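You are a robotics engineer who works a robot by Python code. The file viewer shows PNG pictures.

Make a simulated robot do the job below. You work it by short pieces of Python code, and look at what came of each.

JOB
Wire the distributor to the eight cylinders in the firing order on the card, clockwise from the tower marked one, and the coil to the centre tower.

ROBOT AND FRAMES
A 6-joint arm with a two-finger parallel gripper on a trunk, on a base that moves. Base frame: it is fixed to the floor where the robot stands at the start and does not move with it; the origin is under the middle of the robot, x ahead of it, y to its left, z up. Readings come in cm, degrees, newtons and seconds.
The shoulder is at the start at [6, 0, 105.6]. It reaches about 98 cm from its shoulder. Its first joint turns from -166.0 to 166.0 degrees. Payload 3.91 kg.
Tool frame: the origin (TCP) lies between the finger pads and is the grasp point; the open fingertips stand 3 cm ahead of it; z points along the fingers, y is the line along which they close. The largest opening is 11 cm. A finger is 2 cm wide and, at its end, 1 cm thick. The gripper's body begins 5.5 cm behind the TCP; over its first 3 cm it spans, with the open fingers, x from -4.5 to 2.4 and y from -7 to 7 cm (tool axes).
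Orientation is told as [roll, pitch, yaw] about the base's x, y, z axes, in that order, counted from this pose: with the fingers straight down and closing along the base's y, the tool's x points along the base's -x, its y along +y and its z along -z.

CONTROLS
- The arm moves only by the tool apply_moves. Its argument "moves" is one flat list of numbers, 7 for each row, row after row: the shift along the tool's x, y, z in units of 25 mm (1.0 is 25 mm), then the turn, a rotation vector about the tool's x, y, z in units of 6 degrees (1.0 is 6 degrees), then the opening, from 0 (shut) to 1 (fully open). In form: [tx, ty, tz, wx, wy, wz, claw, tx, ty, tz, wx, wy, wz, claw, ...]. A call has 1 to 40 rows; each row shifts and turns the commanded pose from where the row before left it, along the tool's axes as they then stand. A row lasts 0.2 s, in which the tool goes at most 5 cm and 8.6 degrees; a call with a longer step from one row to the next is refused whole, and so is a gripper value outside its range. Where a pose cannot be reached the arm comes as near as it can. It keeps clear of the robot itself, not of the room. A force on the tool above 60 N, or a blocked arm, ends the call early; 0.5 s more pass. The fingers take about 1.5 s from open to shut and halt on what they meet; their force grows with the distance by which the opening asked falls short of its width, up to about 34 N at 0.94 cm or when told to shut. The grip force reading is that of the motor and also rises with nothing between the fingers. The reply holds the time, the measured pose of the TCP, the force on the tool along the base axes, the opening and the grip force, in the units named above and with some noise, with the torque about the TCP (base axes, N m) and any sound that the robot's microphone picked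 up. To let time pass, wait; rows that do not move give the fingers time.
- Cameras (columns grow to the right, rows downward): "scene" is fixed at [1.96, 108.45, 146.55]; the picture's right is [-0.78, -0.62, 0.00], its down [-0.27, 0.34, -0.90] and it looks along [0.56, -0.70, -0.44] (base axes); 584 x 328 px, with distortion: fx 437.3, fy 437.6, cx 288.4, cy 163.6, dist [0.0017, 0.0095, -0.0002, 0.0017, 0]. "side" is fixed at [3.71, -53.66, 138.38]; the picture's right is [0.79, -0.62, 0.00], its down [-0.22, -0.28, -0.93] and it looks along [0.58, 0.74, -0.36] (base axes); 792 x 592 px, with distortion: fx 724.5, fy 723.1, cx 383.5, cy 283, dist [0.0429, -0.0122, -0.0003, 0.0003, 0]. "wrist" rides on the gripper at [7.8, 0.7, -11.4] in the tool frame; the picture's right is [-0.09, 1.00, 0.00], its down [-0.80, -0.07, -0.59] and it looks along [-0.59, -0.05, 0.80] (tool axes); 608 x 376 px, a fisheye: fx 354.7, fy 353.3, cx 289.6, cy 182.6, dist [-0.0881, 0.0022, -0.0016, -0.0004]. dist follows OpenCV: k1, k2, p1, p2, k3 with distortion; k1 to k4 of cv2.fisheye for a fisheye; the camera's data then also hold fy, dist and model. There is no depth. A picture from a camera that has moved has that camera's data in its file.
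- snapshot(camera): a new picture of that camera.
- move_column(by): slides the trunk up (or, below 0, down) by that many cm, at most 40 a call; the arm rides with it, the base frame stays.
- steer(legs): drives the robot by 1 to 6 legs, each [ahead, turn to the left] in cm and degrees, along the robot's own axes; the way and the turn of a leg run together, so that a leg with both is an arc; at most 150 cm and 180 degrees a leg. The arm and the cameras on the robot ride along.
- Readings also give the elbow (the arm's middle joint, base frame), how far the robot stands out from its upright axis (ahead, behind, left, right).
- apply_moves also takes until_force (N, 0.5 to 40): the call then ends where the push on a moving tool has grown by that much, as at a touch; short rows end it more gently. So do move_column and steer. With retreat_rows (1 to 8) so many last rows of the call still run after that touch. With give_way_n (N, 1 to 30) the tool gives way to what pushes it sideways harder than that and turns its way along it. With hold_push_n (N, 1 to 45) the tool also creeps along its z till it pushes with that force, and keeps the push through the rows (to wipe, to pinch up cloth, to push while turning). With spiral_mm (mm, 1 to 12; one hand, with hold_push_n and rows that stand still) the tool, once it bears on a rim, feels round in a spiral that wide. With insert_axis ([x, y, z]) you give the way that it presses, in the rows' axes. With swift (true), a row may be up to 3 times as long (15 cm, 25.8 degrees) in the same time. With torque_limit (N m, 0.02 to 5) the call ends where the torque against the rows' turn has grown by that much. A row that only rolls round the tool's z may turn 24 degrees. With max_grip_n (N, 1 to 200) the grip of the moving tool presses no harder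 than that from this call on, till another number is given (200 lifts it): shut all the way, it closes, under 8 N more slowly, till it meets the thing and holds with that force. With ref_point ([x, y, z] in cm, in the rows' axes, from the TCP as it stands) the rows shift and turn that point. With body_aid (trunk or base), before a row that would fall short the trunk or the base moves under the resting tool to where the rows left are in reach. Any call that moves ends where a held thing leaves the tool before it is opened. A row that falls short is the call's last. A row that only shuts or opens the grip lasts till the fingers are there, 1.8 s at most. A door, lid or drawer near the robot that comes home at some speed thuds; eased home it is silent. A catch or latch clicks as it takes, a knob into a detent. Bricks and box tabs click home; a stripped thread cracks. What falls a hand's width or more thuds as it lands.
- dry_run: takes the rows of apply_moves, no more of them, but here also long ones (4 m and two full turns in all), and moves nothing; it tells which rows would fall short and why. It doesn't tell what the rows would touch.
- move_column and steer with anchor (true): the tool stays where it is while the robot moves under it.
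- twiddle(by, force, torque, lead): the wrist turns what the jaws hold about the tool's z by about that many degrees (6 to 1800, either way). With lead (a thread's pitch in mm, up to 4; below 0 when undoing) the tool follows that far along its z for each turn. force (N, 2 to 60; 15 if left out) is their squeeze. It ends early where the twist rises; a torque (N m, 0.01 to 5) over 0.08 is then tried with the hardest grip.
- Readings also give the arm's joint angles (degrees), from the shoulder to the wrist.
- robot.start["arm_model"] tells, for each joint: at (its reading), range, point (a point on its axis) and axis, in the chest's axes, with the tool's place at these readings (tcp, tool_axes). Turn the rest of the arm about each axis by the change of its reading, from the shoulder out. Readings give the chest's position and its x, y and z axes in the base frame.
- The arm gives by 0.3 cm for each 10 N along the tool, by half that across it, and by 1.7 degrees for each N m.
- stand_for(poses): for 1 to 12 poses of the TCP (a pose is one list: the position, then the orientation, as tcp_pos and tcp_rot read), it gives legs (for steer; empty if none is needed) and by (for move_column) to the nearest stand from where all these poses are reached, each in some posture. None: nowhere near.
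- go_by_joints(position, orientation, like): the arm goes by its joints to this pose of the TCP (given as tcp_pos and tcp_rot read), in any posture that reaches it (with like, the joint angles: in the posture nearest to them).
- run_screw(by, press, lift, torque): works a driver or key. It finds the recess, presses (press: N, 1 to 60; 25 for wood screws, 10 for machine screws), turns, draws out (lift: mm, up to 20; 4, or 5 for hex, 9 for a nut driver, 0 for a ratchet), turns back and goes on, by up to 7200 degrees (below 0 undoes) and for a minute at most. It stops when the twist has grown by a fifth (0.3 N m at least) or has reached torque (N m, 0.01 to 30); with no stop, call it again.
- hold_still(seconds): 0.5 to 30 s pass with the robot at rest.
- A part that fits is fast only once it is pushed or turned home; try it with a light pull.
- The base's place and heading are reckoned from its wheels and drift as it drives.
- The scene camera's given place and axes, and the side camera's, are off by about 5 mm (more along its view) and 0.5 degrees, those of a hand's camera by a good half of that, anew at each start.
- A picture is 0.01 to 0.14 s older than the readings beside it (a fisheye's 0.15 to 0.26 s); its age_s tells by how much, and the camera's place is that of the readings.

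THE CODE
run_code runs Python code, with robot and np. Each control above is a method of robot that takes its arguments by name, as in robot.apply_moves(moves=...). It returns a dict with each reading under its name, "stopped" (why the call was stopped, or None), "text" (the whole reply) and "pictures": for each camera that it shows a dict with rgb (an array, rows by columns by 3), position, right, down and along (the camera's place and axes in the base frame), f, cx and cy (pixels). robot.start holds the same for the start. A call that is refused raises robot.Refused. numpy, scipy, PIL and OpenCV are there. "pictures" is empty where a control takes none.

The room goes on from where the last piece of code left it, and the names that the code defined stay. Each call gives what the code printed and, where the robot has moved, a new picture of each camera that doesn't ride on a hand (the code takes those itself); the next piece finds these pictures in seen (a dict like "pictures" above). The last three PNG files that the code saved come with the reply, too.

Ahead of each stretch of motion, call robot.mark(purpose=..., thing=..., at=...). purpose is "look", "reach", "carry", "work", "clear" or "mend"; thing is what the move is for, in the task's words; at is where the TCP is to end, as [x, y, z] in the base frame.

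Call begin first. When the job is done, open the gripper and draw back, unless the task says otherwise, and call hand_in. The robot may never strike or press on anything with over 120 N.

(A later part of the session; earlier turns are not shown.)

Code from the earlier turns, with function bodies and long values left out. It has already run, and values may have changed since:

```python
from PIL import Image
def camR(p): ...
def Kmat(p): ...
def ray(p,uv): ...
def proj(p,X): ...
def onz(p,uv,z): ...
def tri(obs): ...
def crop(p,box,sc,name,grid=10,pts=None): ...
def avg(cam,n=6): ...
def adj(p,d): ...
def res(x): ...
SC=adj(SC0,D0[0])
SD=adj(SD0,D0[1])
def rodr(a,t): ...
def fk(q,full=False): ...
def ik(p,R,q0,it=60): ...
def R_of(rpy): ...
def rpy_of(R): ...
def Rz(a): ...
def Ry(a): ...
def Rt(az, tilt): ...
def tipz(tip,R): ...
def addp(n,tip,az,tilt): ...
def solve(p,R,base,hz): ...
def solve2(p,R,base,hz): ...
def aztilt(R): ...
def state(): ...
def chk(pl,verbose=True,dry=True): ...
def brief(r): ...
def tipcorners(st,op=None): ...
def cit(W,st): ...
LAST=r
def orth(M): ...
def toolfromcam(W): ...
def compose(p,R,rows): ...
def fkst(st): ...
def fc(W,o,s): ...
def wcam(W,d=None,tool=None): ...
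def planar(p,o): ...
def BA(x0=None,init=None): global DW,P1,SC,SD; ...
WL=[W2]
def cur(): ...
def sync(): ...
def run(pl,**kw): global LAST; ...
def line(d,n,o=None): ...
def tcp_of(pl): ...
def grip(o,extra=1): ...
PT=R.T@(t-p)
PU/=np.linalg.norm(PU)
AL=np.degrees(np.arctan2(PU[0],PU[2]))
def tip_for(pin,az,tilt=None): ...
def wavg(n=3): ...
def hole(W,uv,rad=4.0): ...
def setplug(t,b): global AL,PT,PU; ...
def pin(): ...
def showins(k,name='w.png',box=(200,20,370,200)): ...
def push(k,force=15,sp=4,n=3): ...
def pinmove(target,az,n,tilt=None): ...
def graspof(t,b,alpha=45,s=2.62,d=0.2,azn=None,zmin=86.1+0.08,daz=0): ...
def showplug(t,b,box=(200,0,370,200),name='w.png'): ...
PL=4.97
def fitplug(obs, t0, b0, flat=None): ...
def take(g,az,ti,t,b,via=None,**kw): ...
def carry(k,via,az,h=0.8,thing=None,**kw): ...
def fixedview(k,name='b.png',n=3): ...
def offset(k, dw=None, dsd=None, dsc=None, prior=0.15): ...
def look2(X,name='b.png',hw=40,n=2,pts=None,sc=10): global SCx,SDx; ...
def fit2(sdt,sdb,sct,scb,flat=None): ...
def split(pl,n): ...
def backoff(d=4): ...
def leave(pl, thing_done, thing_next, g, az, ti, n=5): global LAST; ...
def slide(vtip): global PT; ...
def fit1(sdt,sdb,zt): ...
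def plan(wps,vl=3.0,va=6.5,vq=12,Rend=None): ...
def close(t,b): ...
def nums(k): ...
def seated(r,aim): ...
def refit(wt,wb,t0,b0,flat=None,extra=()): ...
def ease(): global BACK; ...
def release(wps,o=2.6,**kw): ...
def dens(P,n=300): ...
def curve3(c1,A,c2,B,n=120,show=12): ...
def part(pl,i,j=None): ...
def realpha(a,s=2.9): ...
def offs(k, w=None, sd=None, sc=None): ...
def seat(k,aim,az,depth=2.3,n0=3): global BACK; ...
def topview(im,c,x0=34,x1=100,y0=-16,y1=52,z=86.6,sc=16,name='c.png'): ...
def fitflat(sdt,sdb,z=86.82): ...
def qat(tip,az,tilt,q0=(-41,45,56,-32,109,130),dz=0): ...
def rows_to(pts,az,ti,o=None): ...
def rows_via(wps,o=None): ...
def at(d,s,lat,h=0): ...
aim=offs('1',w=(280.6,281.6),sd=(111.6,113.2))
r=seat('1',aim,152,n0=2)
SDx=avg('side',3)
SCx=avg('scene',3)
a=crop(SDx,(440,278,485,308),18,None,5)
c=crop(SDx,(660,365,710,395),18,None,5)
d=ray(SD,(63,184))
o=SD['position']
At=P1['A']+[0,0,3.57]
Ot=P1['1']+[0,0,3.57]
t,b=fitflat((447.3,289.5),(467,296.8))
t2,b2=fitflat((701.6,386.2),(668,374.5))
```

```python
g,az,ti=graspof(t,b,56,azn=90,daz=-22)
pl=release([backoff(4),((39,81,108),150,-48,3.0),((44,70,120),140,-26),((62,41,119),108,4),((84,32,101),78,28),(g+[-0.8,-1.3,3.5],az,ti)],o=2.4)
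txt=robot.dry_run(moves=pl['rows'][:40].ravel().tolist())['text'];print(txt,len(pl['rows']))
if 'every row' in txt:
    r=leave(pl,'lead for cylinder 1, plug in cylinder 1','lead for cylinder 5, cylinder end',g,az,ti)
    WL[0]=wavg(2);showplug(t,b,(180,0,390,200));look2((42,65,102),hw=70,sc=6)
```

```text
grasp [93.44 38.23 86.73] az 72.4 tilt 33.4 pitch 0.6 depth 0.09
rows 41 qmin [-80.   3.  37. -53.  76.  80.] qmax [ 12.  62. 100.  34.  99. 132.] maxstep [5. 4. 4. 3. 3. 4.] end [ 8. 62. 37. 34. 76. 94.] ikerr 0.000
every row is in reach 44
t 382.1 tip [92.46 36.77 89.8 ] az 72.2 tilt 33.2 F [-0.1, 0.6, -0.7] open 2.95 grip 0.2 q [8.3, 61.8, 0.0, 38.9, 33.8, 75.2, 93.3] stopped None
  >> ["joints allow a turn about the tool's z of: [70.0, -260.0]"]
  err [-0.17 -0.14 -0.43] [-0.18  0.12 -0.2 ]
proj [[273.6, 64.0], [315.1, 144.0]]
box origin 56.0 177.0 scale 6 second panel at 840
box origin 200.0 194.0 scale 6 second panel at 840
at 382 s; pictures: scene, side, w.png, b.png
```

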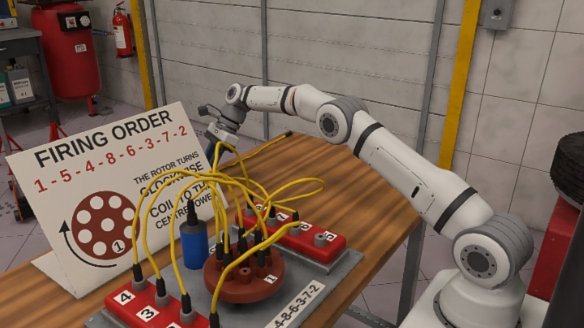

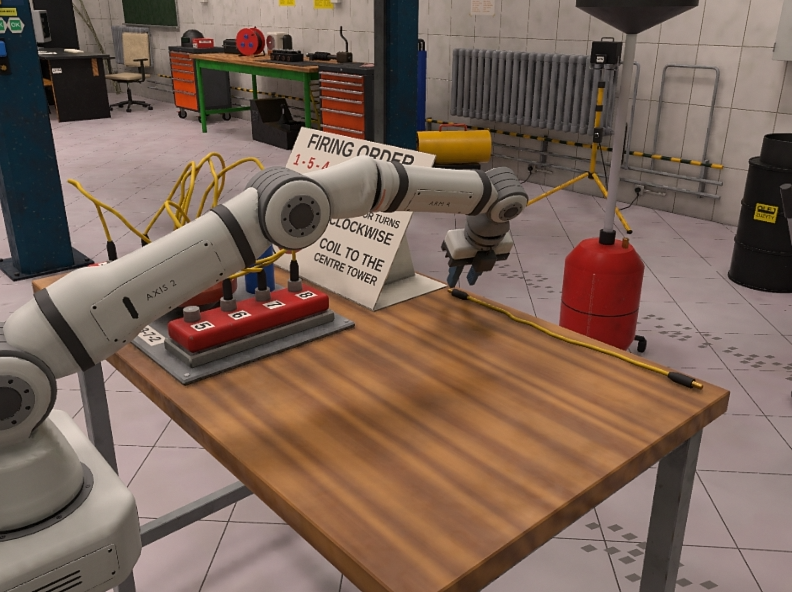

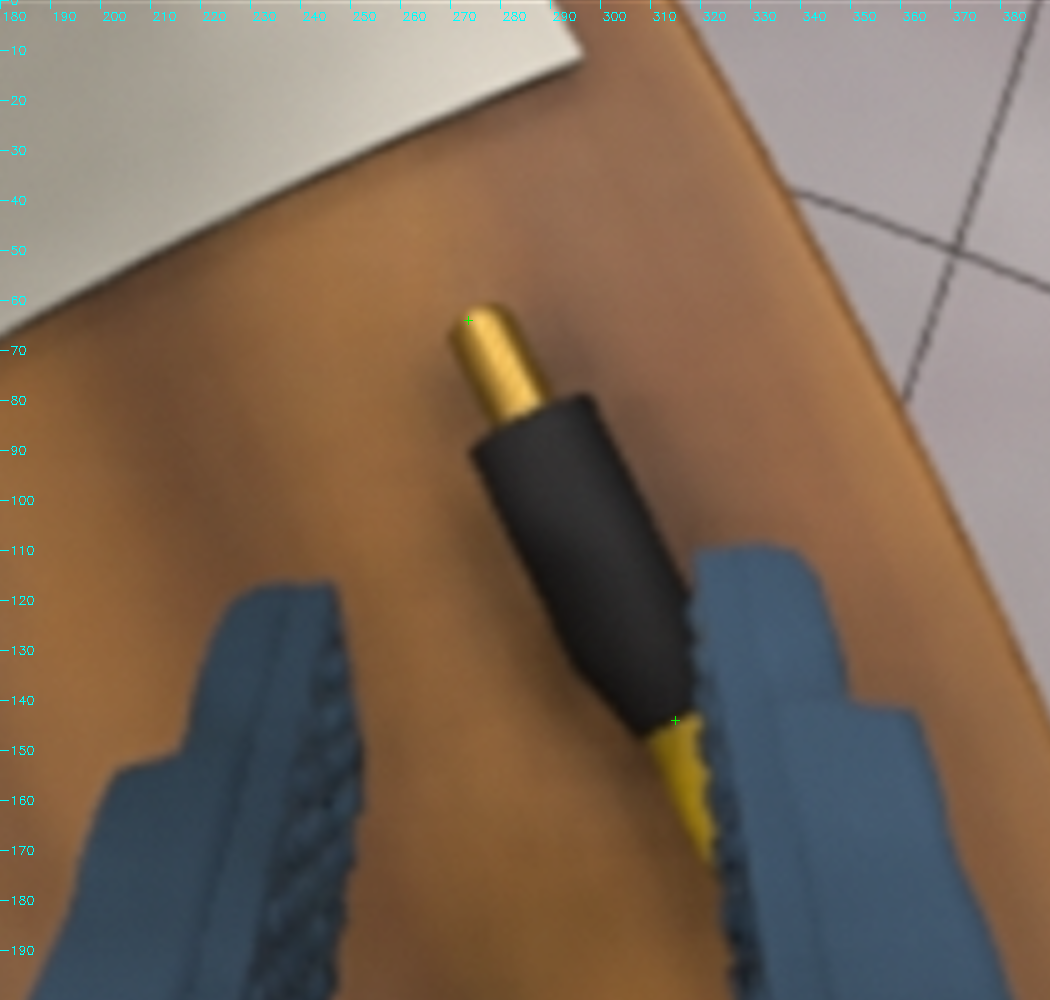

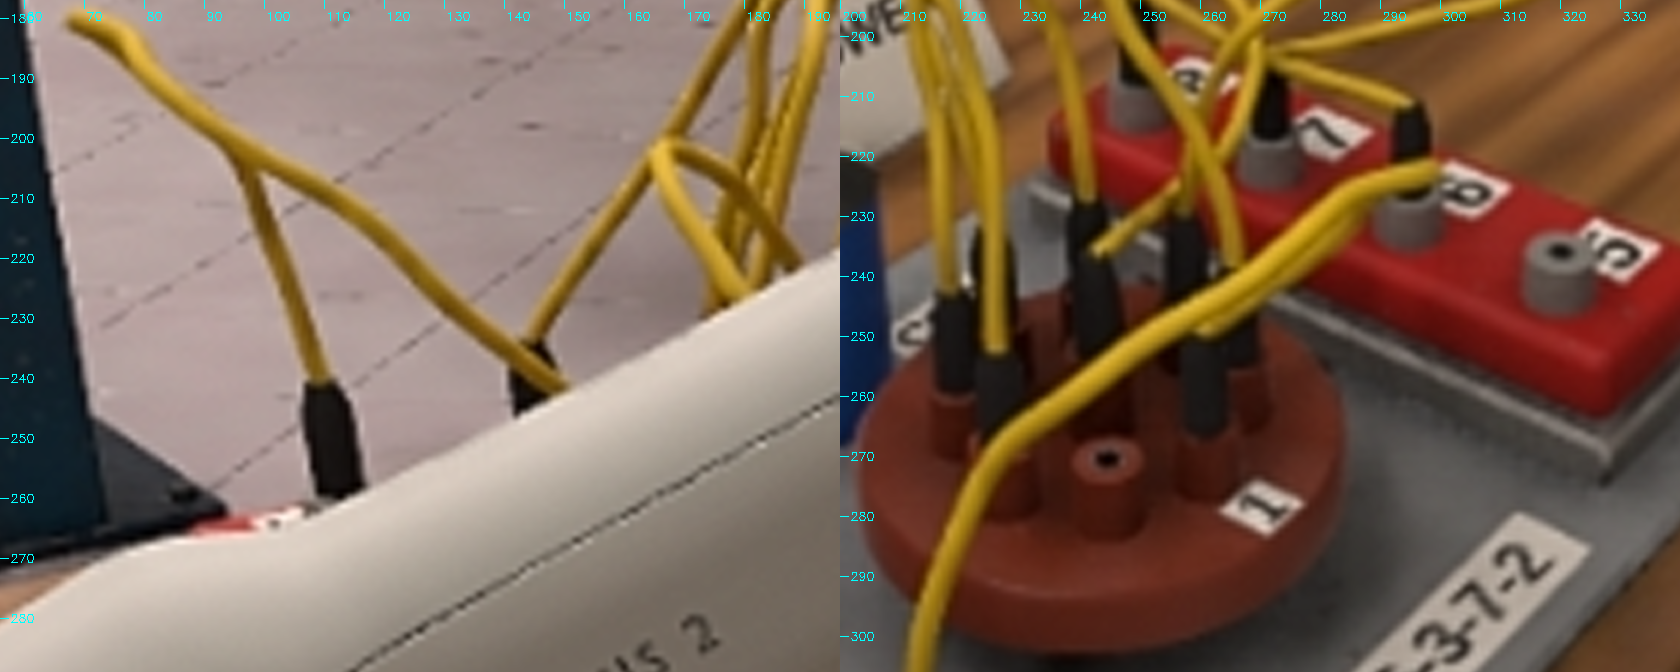

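```python
t,b=refit((274.7,62),(315,145),t,b,flat=0.1)
g,az,ti=graspof(t,b,56,azn=90,daz=-21)
rt=np.array([np.sin(np.radians(az)),-np.cos(np.radians(az)),0])
print(take(g+rt*0.2+[0,0,0.05],az,ti,t,b,via=[(g+rt*0.2+[-0.2,-0.4,1.6],az,ti)],until_force=4))
g0=np.r_[g[:2],86.82];tr=g0+Rz(-21)@(t-g0);br=g0+Rz(-21)@(b-g0)
if not LAST['stopped']: print(close(tr,br))
WL[0]=wavg(2);p,R=cur();showplug(p+R@PT,p+R@(PT-PL*PU))
```

```text
tip [93.54 40.81 85.53] back [93.61 35.85 85.21] off [ 10.97 -35.65  -1.85] res [  12.1   12.3   -0.9    2.   -71.1  -39.6    6.2  -10.3    0.    43.9 -142.6  -23.1  -14.6    2.1]
grasp [93.58 38.1  86.79] az 69.8 tilt 37.7 pitch -3.7 depth -1.43
t 384.0 tip [93.88 38.03 86.94] az 69.9 tilt 37.7 F [0.0, 0.1, -0.1] open 2.95 grip 0.1 q [8.2, 64.2, 0.0, 40.2, 39.1, 70.5, 91.5] stopped None
  >> ["joints allow a turn about the tool's z of: [80.0, -260.0]"]
  err [ 0.11 -0.01  0.1 ] [-0.02 -0.04  0.18]
(array([ 1.11, -1.27,  5.64]), array([-2.75,  0.5 ,  3.06]))
t 384.8 tip [93.77 38.02 87.17] az 70.0 tilt 37.8 F [-1.6, -0.7, 1.3] open 1.39 grip 34.3 q [8.3, 64.4, 0.0, 39.8, 39.3, 71.1, 91.8] stopped None
  >> ['mean force: [-0.59, -0.25, 0.84]', "joints allow a turn about the tool's z of: [80.0, -260.0]"]
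alpha 55.86641403575613
[1.15 0.02 5.96] [-2.97  0.02  3.17]
True
proj [[283.8, 85.0], [291.0, 183.1]]
at 385 s; pictures: scene, side, w.png
```

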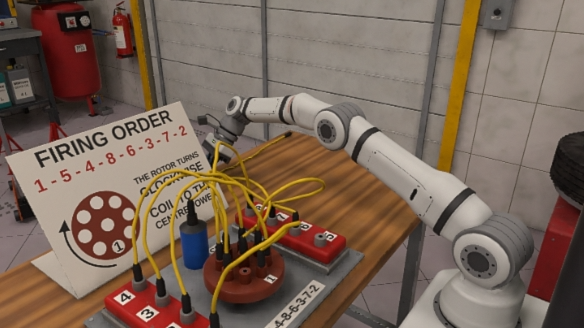

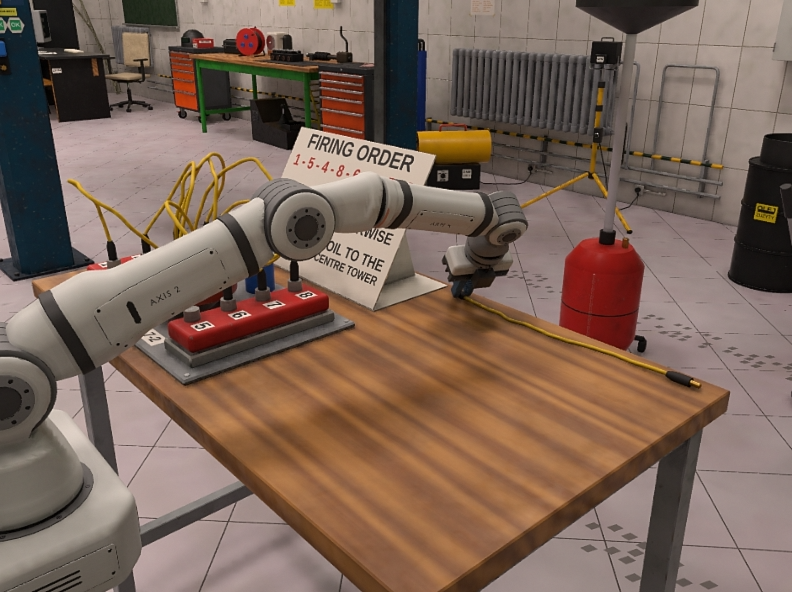

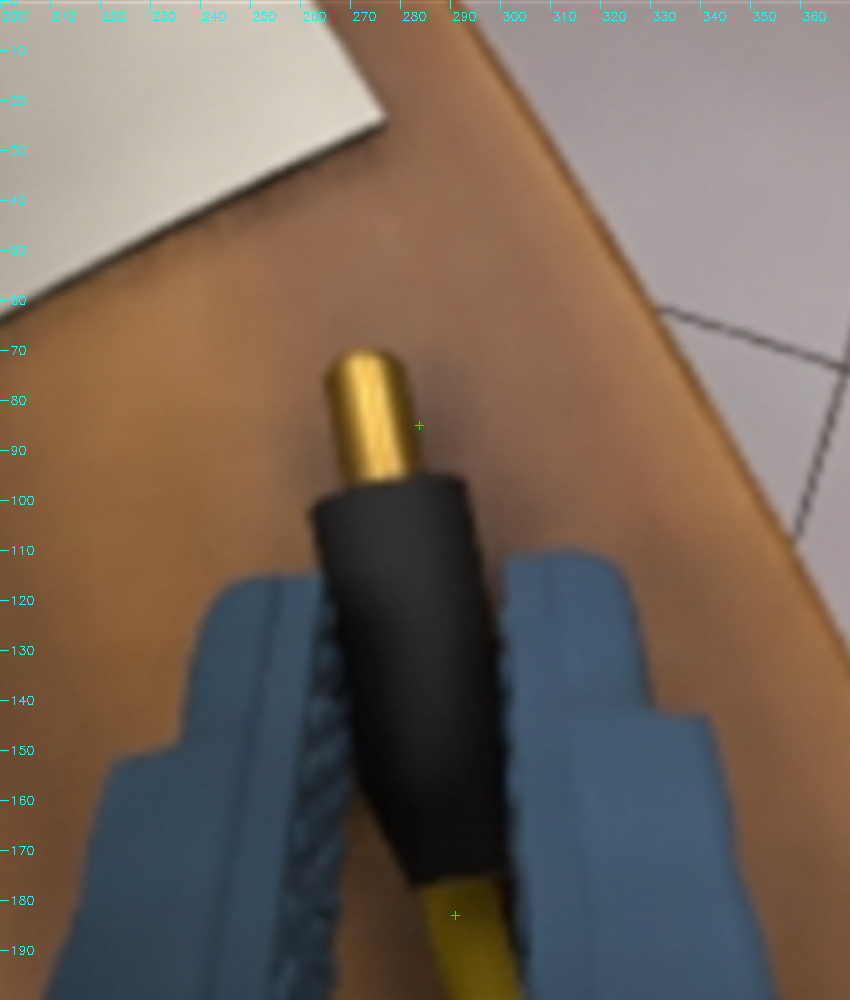

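```python
c=wcam(WL[0]);t=onz(c,(272,70),86.82);b=onz(c,(292,176),86.82);print(t,b,np.linalg.norm(t-b))
m=(t+b)/2;u=(t-b)/np.linalg.norm(t-b);t=m+u*PL/2;b=m-u*PL/2
g,az,ti=graspof(t,b,55,azn=90,s=2.6,daz=-4);print(qat(g,az,ti,q0=(8,64,40,39,71,92)))
robot.mark(purpose='mend',thing='lead for cylinder 5, cylinder end',at=(g-3*Rt(az,ti)[:,2]).tolist())
grip(2.4)
tip=state()[0]
pl=rows_to([tip+(g-tip)*0.5,g,g],az,ti);r=run(pl,until_force=5)
WL[0]=wavg(2);showplug(t,b)
```

```text
[94.45 41.11 86.82] [93.25 36.12 86.82] 5.132234769718414
grasp [93.82 38.5  86.75] az 72.6 tilt 35.0 pitch -0.0 depth 0.07
(array([ 7., 66., 35., 36., 74., 93.]), np.float64(0.0))
t 385.6 tip [93.87 38.06 87.06] az 69.9 tilt 37.7 F [-0.5, -0.4, 0.2] open 2.39 grip 0.0 q [8.2, 64.1, 0.0, 40.3, 39.1, 70.5, 91.5] stopped None
  >> ['mean force: [-0.23, -0.36, 0.53]', "joints allow a turn about the tool's z of: [80.0, -260.0]"]
t 386.6 tip [93.75 38.58 86.63] az 72.2 tilt 35.3 F [-0.2, -0.1, -0.1] open 2.39 grip 0.0 q [7.4, 65.7, 0.0, 36.5, 36.2, 73.2, 92.5] stopped None
  >> ["joints allow a turn about the tool's z of: [80.0, -260.0]"]
  err [-0.09  0.07 -0.13] [ 0.3  -0.17 -0.34]
proj [[278.2, 76.8], [294.7, 185.8]]
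at 387 s; pictures: scene, side, w.png
```

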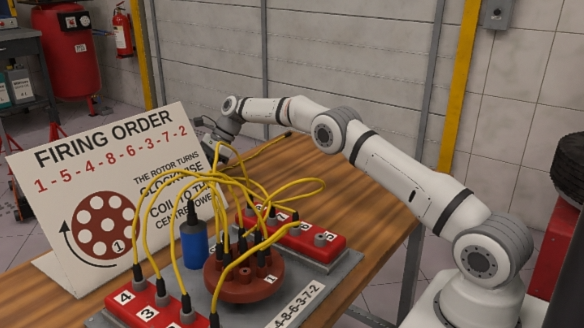

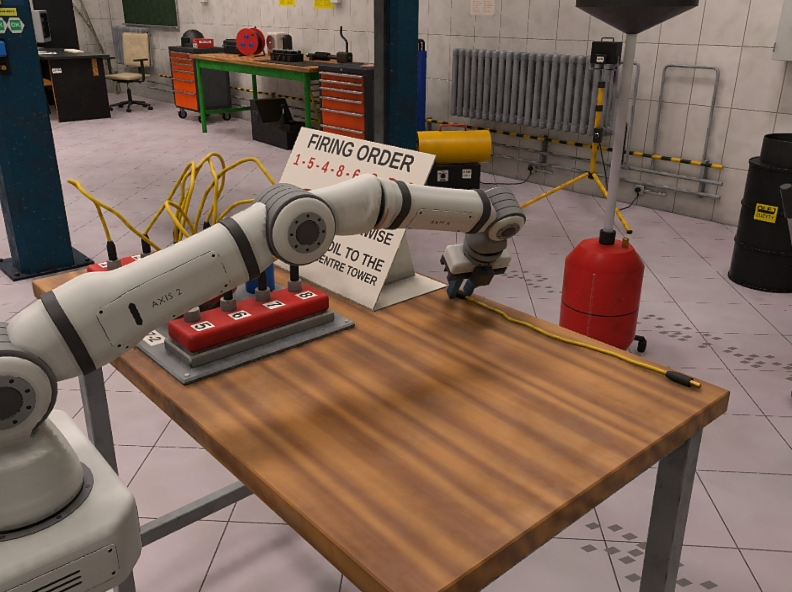

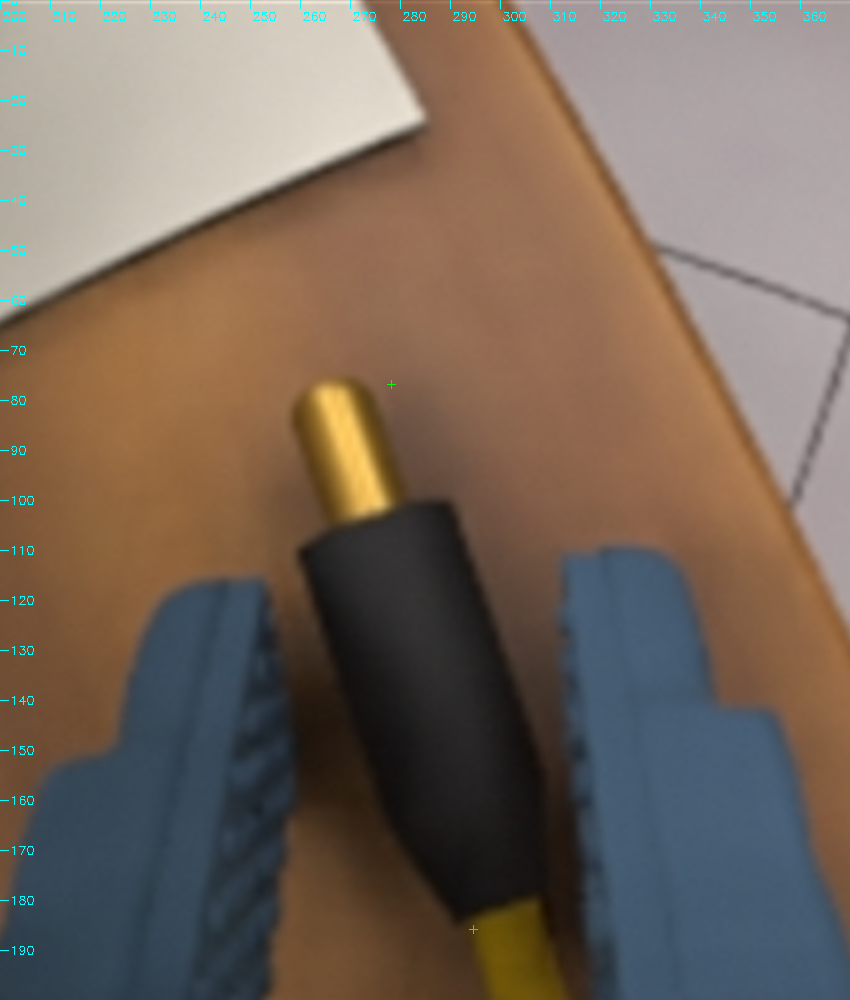

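```python
c=wcam(WL[0]);t=onz(c,(265,77),86.82);b=onz(c,(300.5,182),86.82);m=(t+b)/2;print(np.linalg.norm(t-b))
tip,az,ti=state();u=np.array([np.cos(np.radians(az)),np.sin(np.radians(az)),0]);t=m+u*PL/2;b=m-u*PL/2
print(close(t,b))
WL[0]=wavg(2);p,R=cur();showplug(p+R@PT,p+R@(PT-PL*PU))
```

```text
5.013161743914411
t 387.3 tip [93.77 38.57 86.62] az 72.2 tilt 35.3 F [-0.2, -0.4, 0.1] open 1.37 grip 33.7 q [7.4, 65.9, 0.0, 36.3, 36.2, 73.3, 92.6] stopped None
  >> ['mean force: [-0.05, 0.08, 0.14]', "joints allow a turn about the tool's z of: [80.0, -260.0]"]
alpha 54.665493837985636
[2.28 0.02 4.37] [-1.77  0.02  1.5 ]
True
proj [[280.8, 74.2], [288.7, 184.0]]
at 387 s; pictures: scene, side, w.png
```

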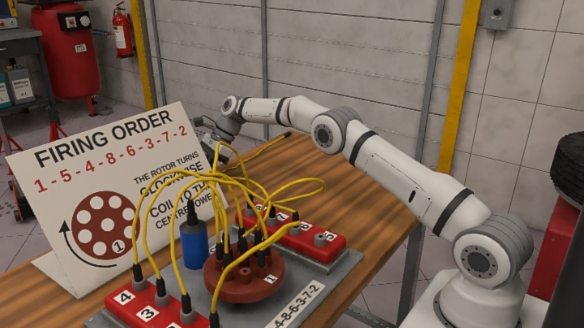

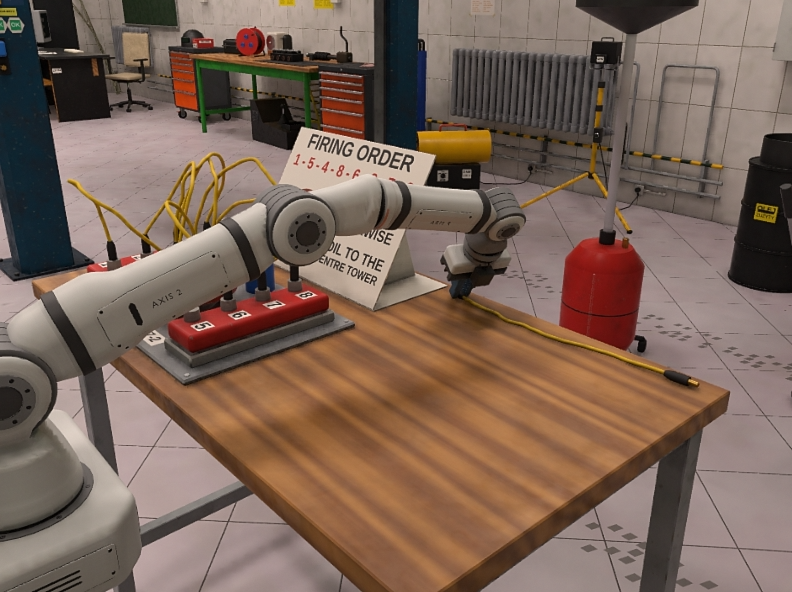

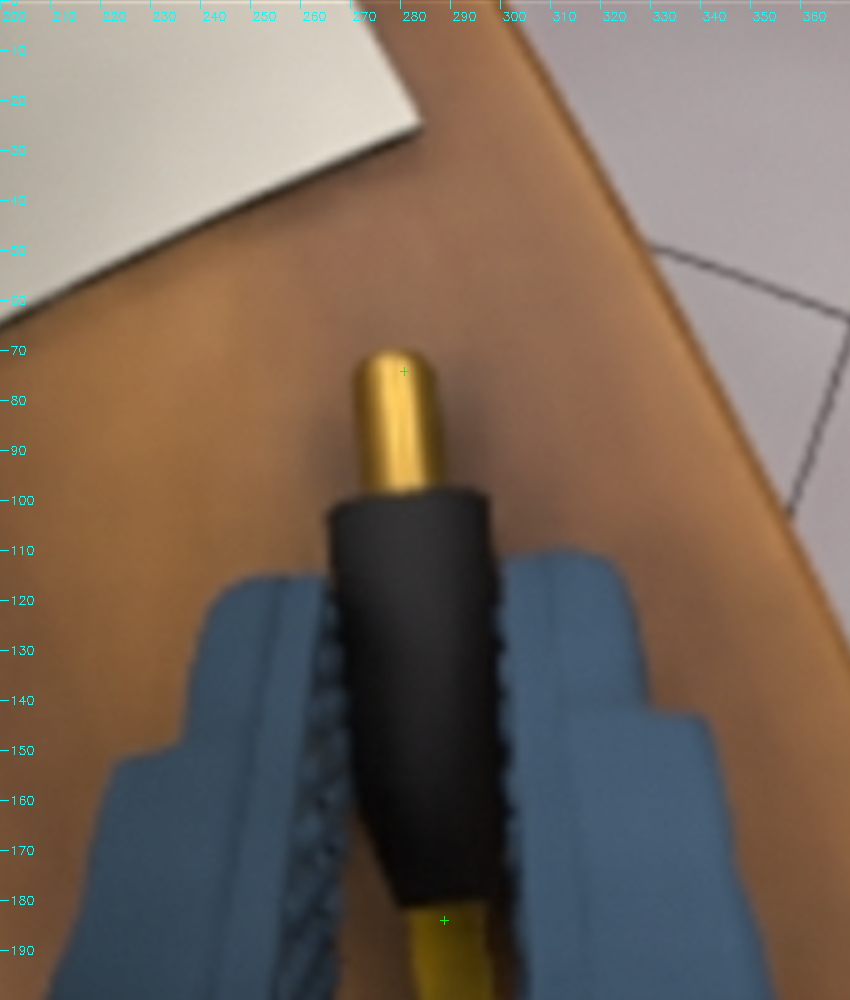

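```python
slide(70)
S=P1['5'];a=278
via=[((89,35,94),78,30),((68,26,102),160,10),((50.5,30,102),248,-26),(tip_for(S+[0.8,-5.5,2.2],a-3),a-3,-AL+2),(tip_for(S+[0.1,-1.8,1.05],a),a,-AL)]
pl=carry('5',via,a,thing='lead for cylinder 5, to cylinder 5')
if 'every row' in robot.dry_run(moves=pl['rows'][:40].ravel().tolist())['text']:
    run(pl);WL[0]=wavg(2);showins('5');fixedview('5');nums('5')
```

```text
slide 0.21
rows 41 qmin [   7.   -6.   36.   -1.   59. -140.] qmax [ 26.  66. 137.  54.  94.  93.] maxstep [ 4.  3.  5.  4.  3. 10.] end [  11.    3.  137.   54.   74. -140.] ikerr 0.000
t 396.4 tip [44.28 46.97 98.04] az 278.4 tilt -54.9 F [0.0, -0.1, -0.9] open 1.36 grip 33.7 q [10.9, 2.4, 0.0, 136.4, 53.6, 74.6, -138.8] stopped None
  >> ["joints allow a turn about the tool's z of: [310.0, -30.0]"]
  err [-0.18 -0.02  0.56] [0.15 0.7  0.39]
pin-socket [-0.25 -0.01  1.37]
[[188.84, 300.53], [191.21, 308.29]]
[[321.18, 230.94], [319.93, 236.03]]
wrist pin, hole [[280.5, 70.0], [272.9, 43.5]]
at 396 s; pictures: scene, side, w.png, b.png
```

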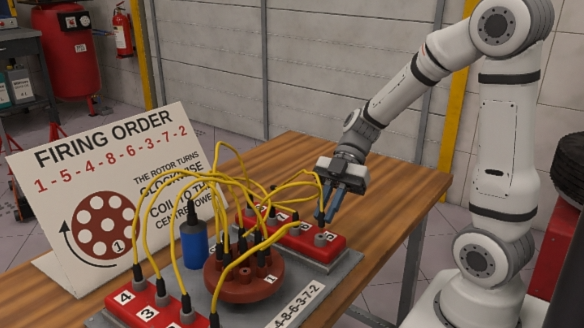

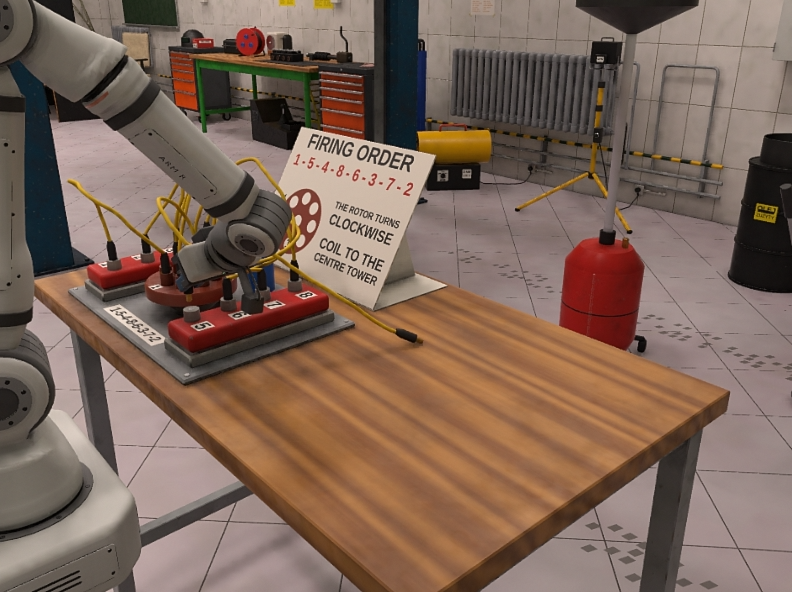

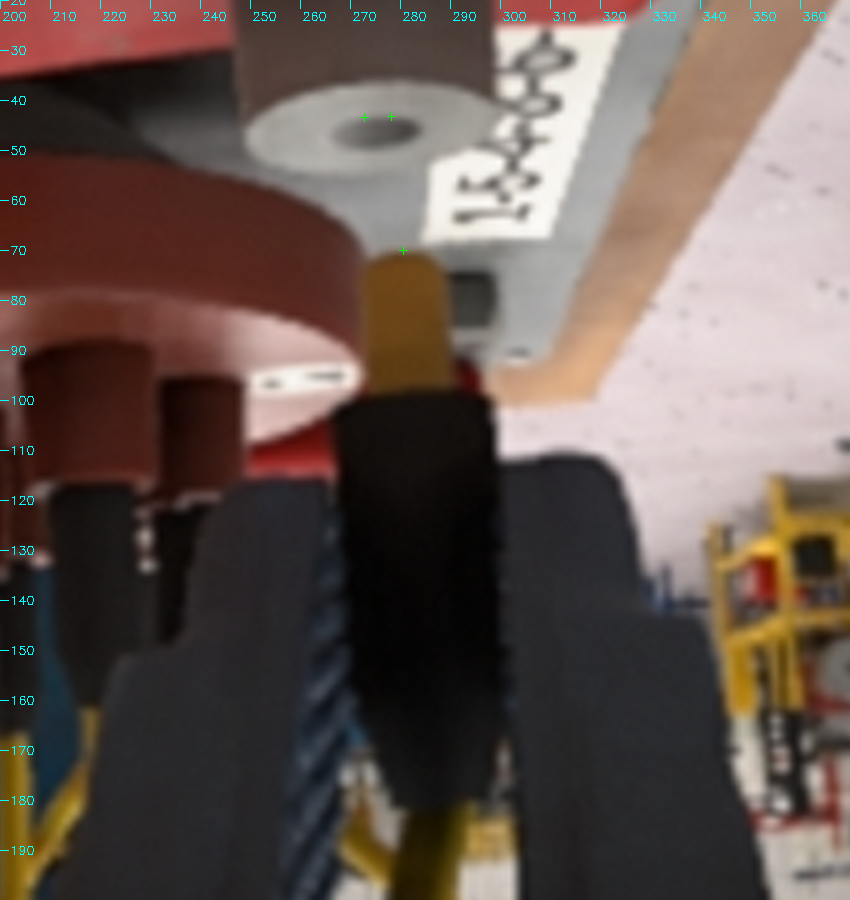

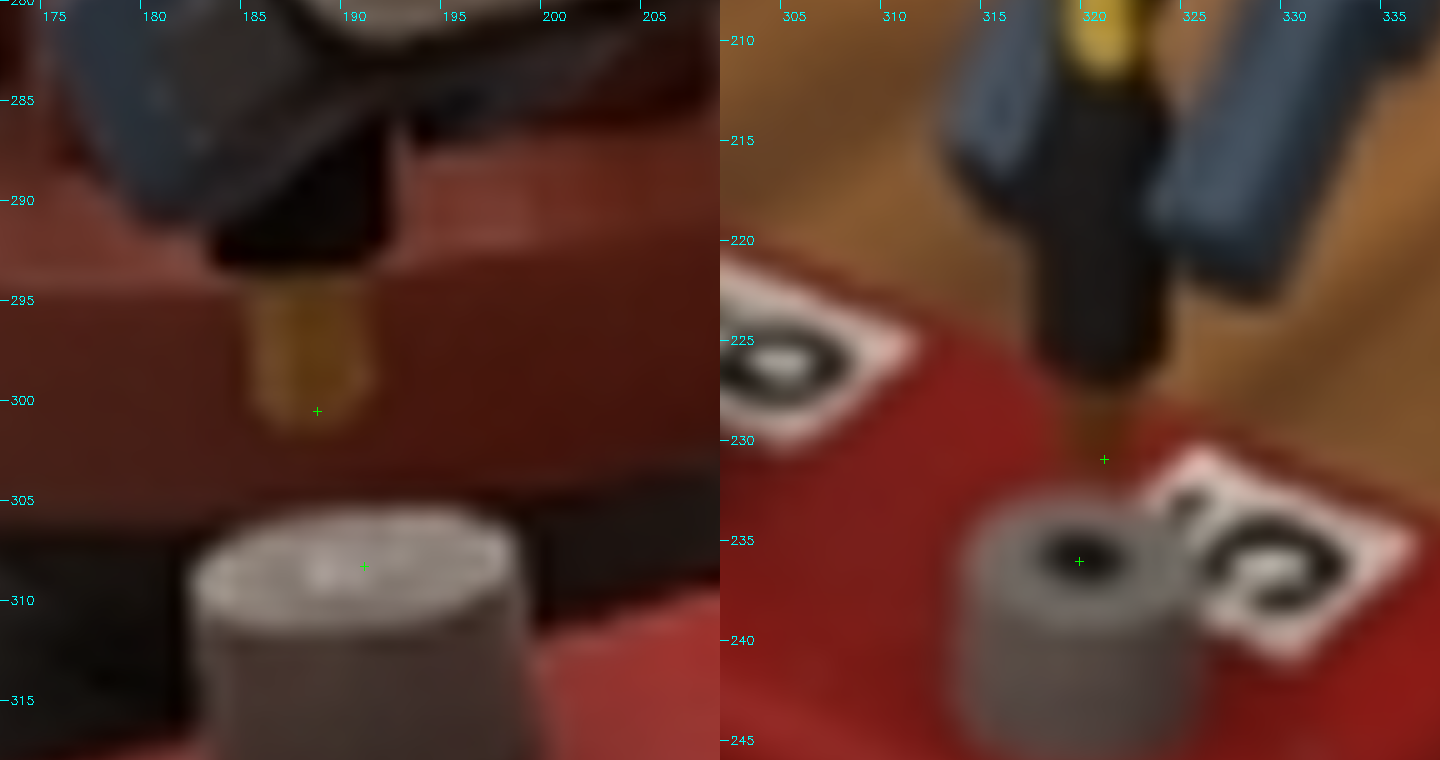

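```python
aim=offs('5',w=(280.7,275.2),sd=(188.6,190.8),sc=(321.0,320.1))
r=seat('5',aim,278,n0=3);print(seated(r,aim))
look2((74,28,87),hw=30,sc=13);crop(SCx,(230,140,390,260),7,'a.png',10);WL[0]=wavg(1);crop(WL[0],(0,0,608,376),2,'w.png',50);
```

```text
d [np.float64(-2.1843878150189653), np.float64(0.17387099791662308), np.float64(-0.35252149446245085)]
delta [0.07 0.06] true offset [-0.18  0.05]
t 397.4 tip [44.69 46.81 96.7 ] az 277.9 tilt -54.2 F [0.2, 0.3, 0.4] open 1.36 grip 33.4 q [11.1, 3.6, 0.0, 137.2, 54.4, 72.5, -141.0] stopped None
  >> ["joints allow a turn about the tool's z of: [310.0, -30.0]"]
  err [ 0.25 -0.11 -0.19] [-0.46 -0.4  -0.15]
  off [ 0.29 -0.14  0.04]
t 399.4 tip [44.44 46.82 95.33] az 277.7 tilt -55.6 F [2.5, 1.6, 22.4] open 1.36 grip 34.2 q [11.6, 6.1, 0.0, 138.6, 56.2, 71.5, -145.0] stopped None
  >> ["joints allow a turn about the tool's z of: [310.0, -20.0]", 'heard: snap']
  err [ 0.   -0.14  0.92] [ 1.01 -0.18 -0.29]
pin-socket [ 0.03 -0.06 -1.34]
True
box origin 384.0 314.0 scale 13 second panel at 780
box origin 242.0 163.0 scale 13 second panel at 780
at 399 s; pictures: scene, side, b.png, a.png, w.png
```

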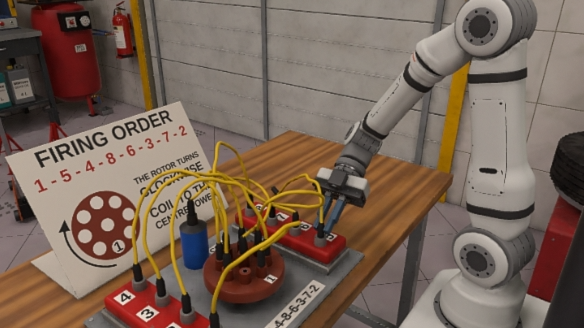

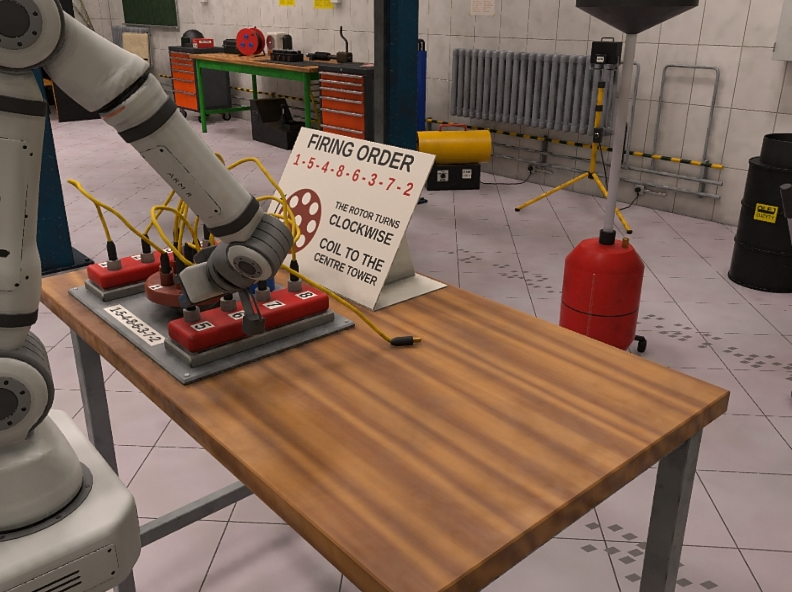

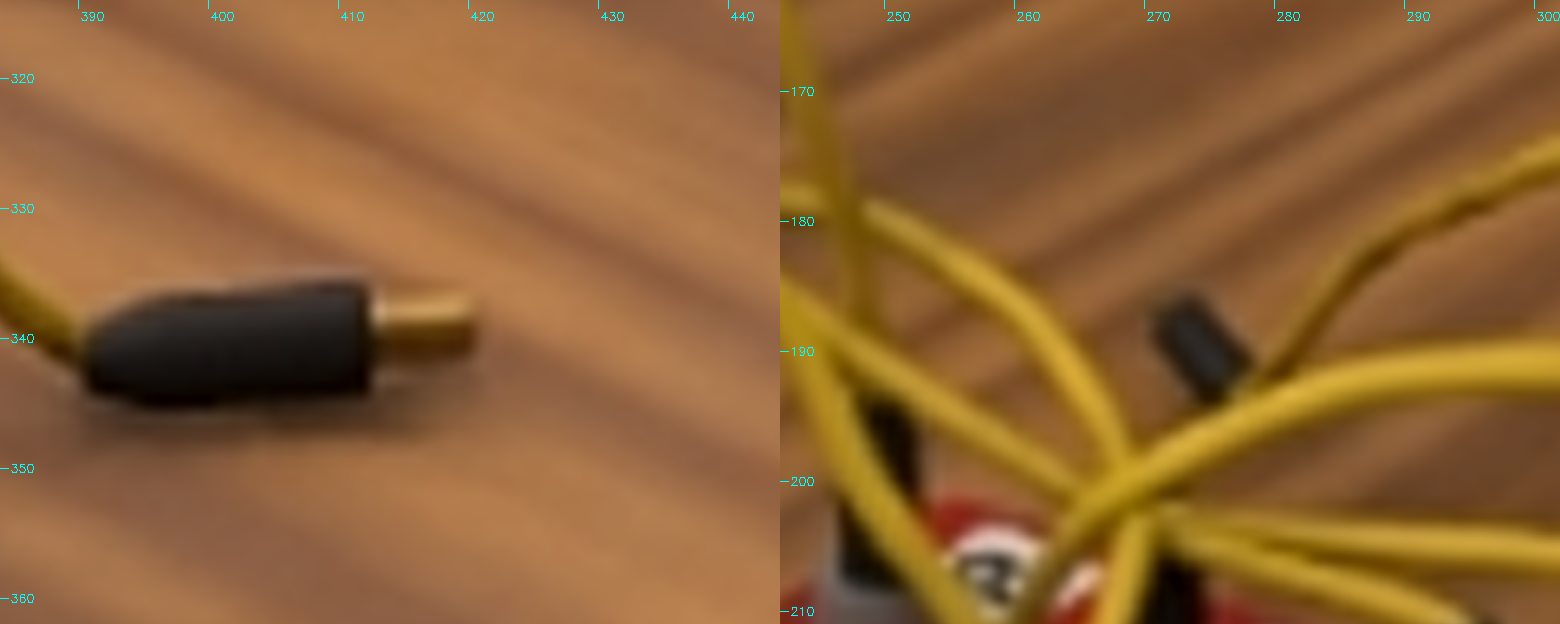

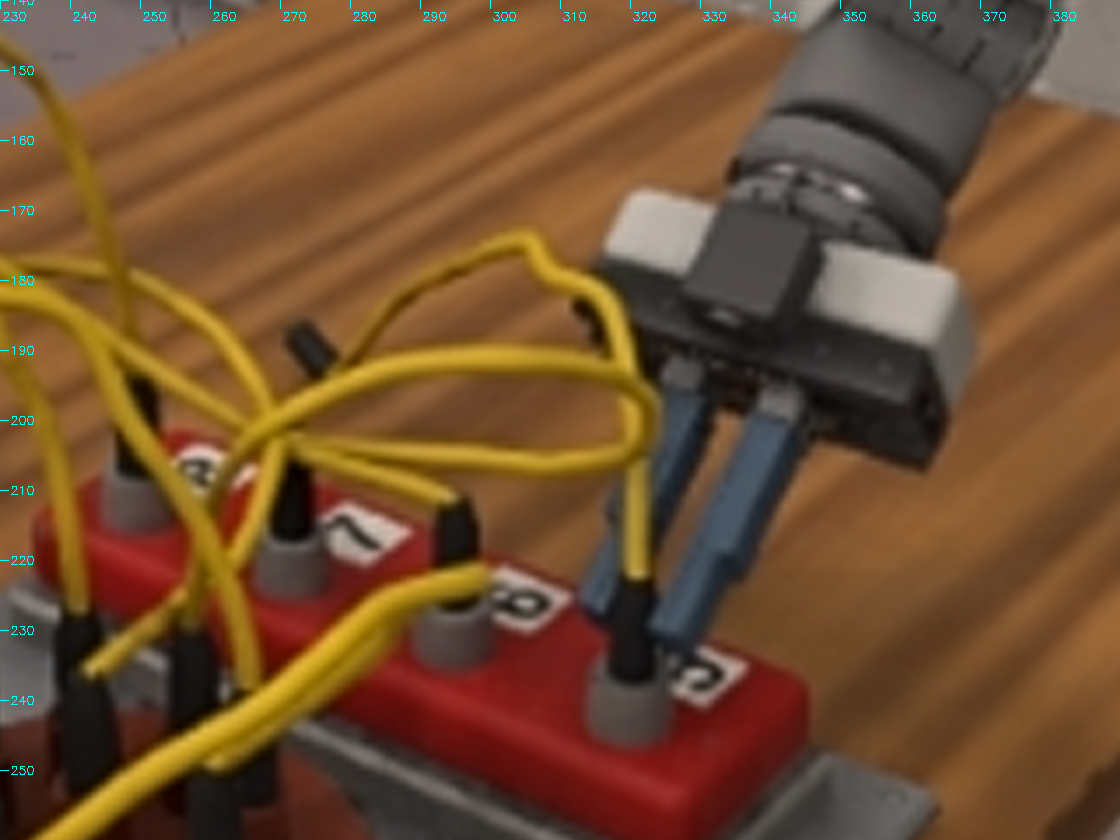

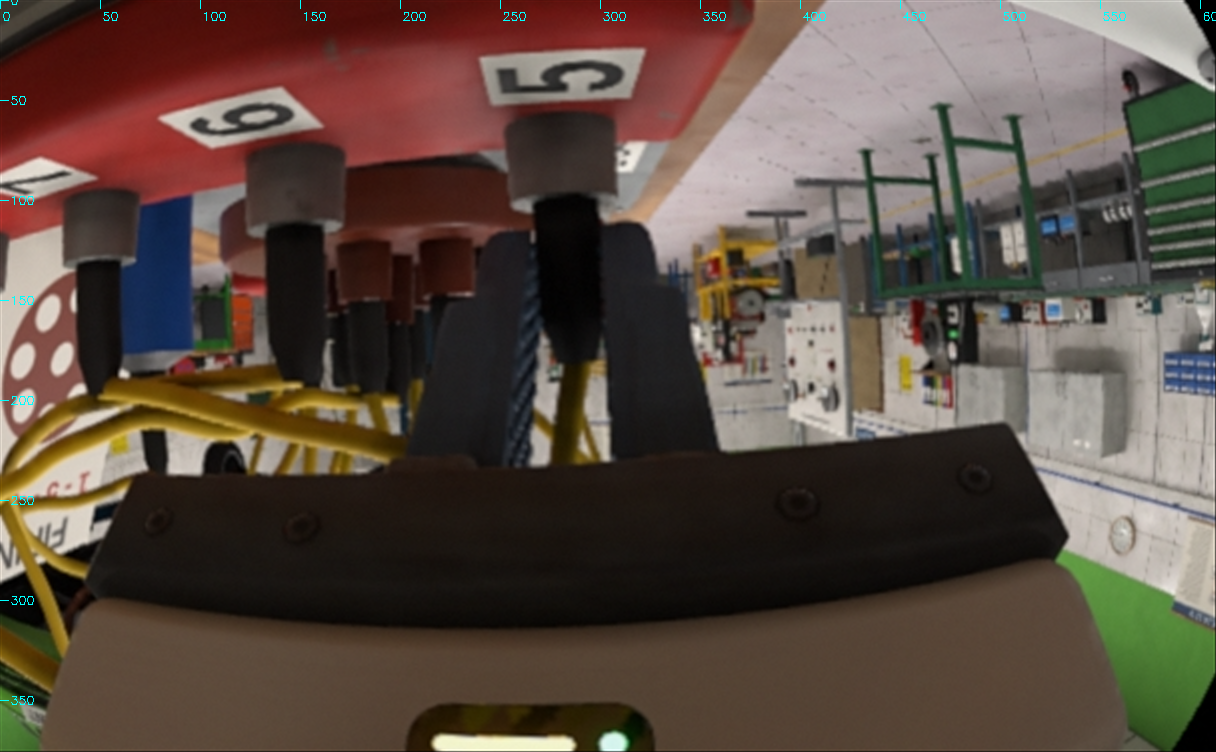

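```python
t,b=fitflat((420.5,339.0),(390.2,341.6));print(proj(SC,[t,b]))
g,az,ti=graspof(t,b,62,azn=320)
pl=release([backoff(4),((46.5,34,101),283,-40,3.0),((59,24,100),305,0),(g+[-0.8,0.0,3.4],az,ti)],o=2.4)
txt=robot.dry_run(moves=pl['rows'][:40].ravel().tolist())['text'];print(txt,len(pl['rows']))
if 'every row' in txt:
    r=leave(pl,'lead for cylinder 5, plug in cylinder 5','lead for cylinder 5, free end',g,az,ti)
    WL[0]=wavg(2);showplug(t,b);look2((45,56,101),hw=80,sc=5.2)
```

```text
tip [74.85 27.44 86.8 ] back [70.42 29.69 86.84] res [-0.4  0.2  0.3 -0.1 -0.   0.   0.3]
[[271.45 185.89]
 [278.22 193.74]]
grasp [72.52 28.63 86.64] az 333.2 tilt 27.5 pitch 0.5 depth 0.18
rows 20 qmin [   1.    2.  106.  -29.   25. -145.] qmax [  23.   20.  139.   56.   83. -128.] maxstep [4. 2. 4. 6. 7. 3.] end [   1.   20.  112.  -29.   25. -128.] ikerr 0.000
every row is in reach 23
t 405.3 tip [71.44 28.76 90.17] az 333.1 tilt 27.1 F [-0.7, 0.4, -0.4] open 3.07 grip 0.0 q [1.1, 19.8, 0.0, 113.0, -29.1, 25.4, -128.7] stopped None
  >> ["joints allow a turn about the tool's z of: [300.0, -40.0]"]
  err [-0.26  0.12  0.13] [ 0.33  0.25 -0.02]
proj [[276.4, 65.7], [283.5, 155.5]]
box origin 86.0 185.0 scale 5.2 second panel at 832.0
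box origin 210.0 161.0 scale 5.2 second panel at 832.0
at 405 s; pictures: scene, side, w.png, b.png
```

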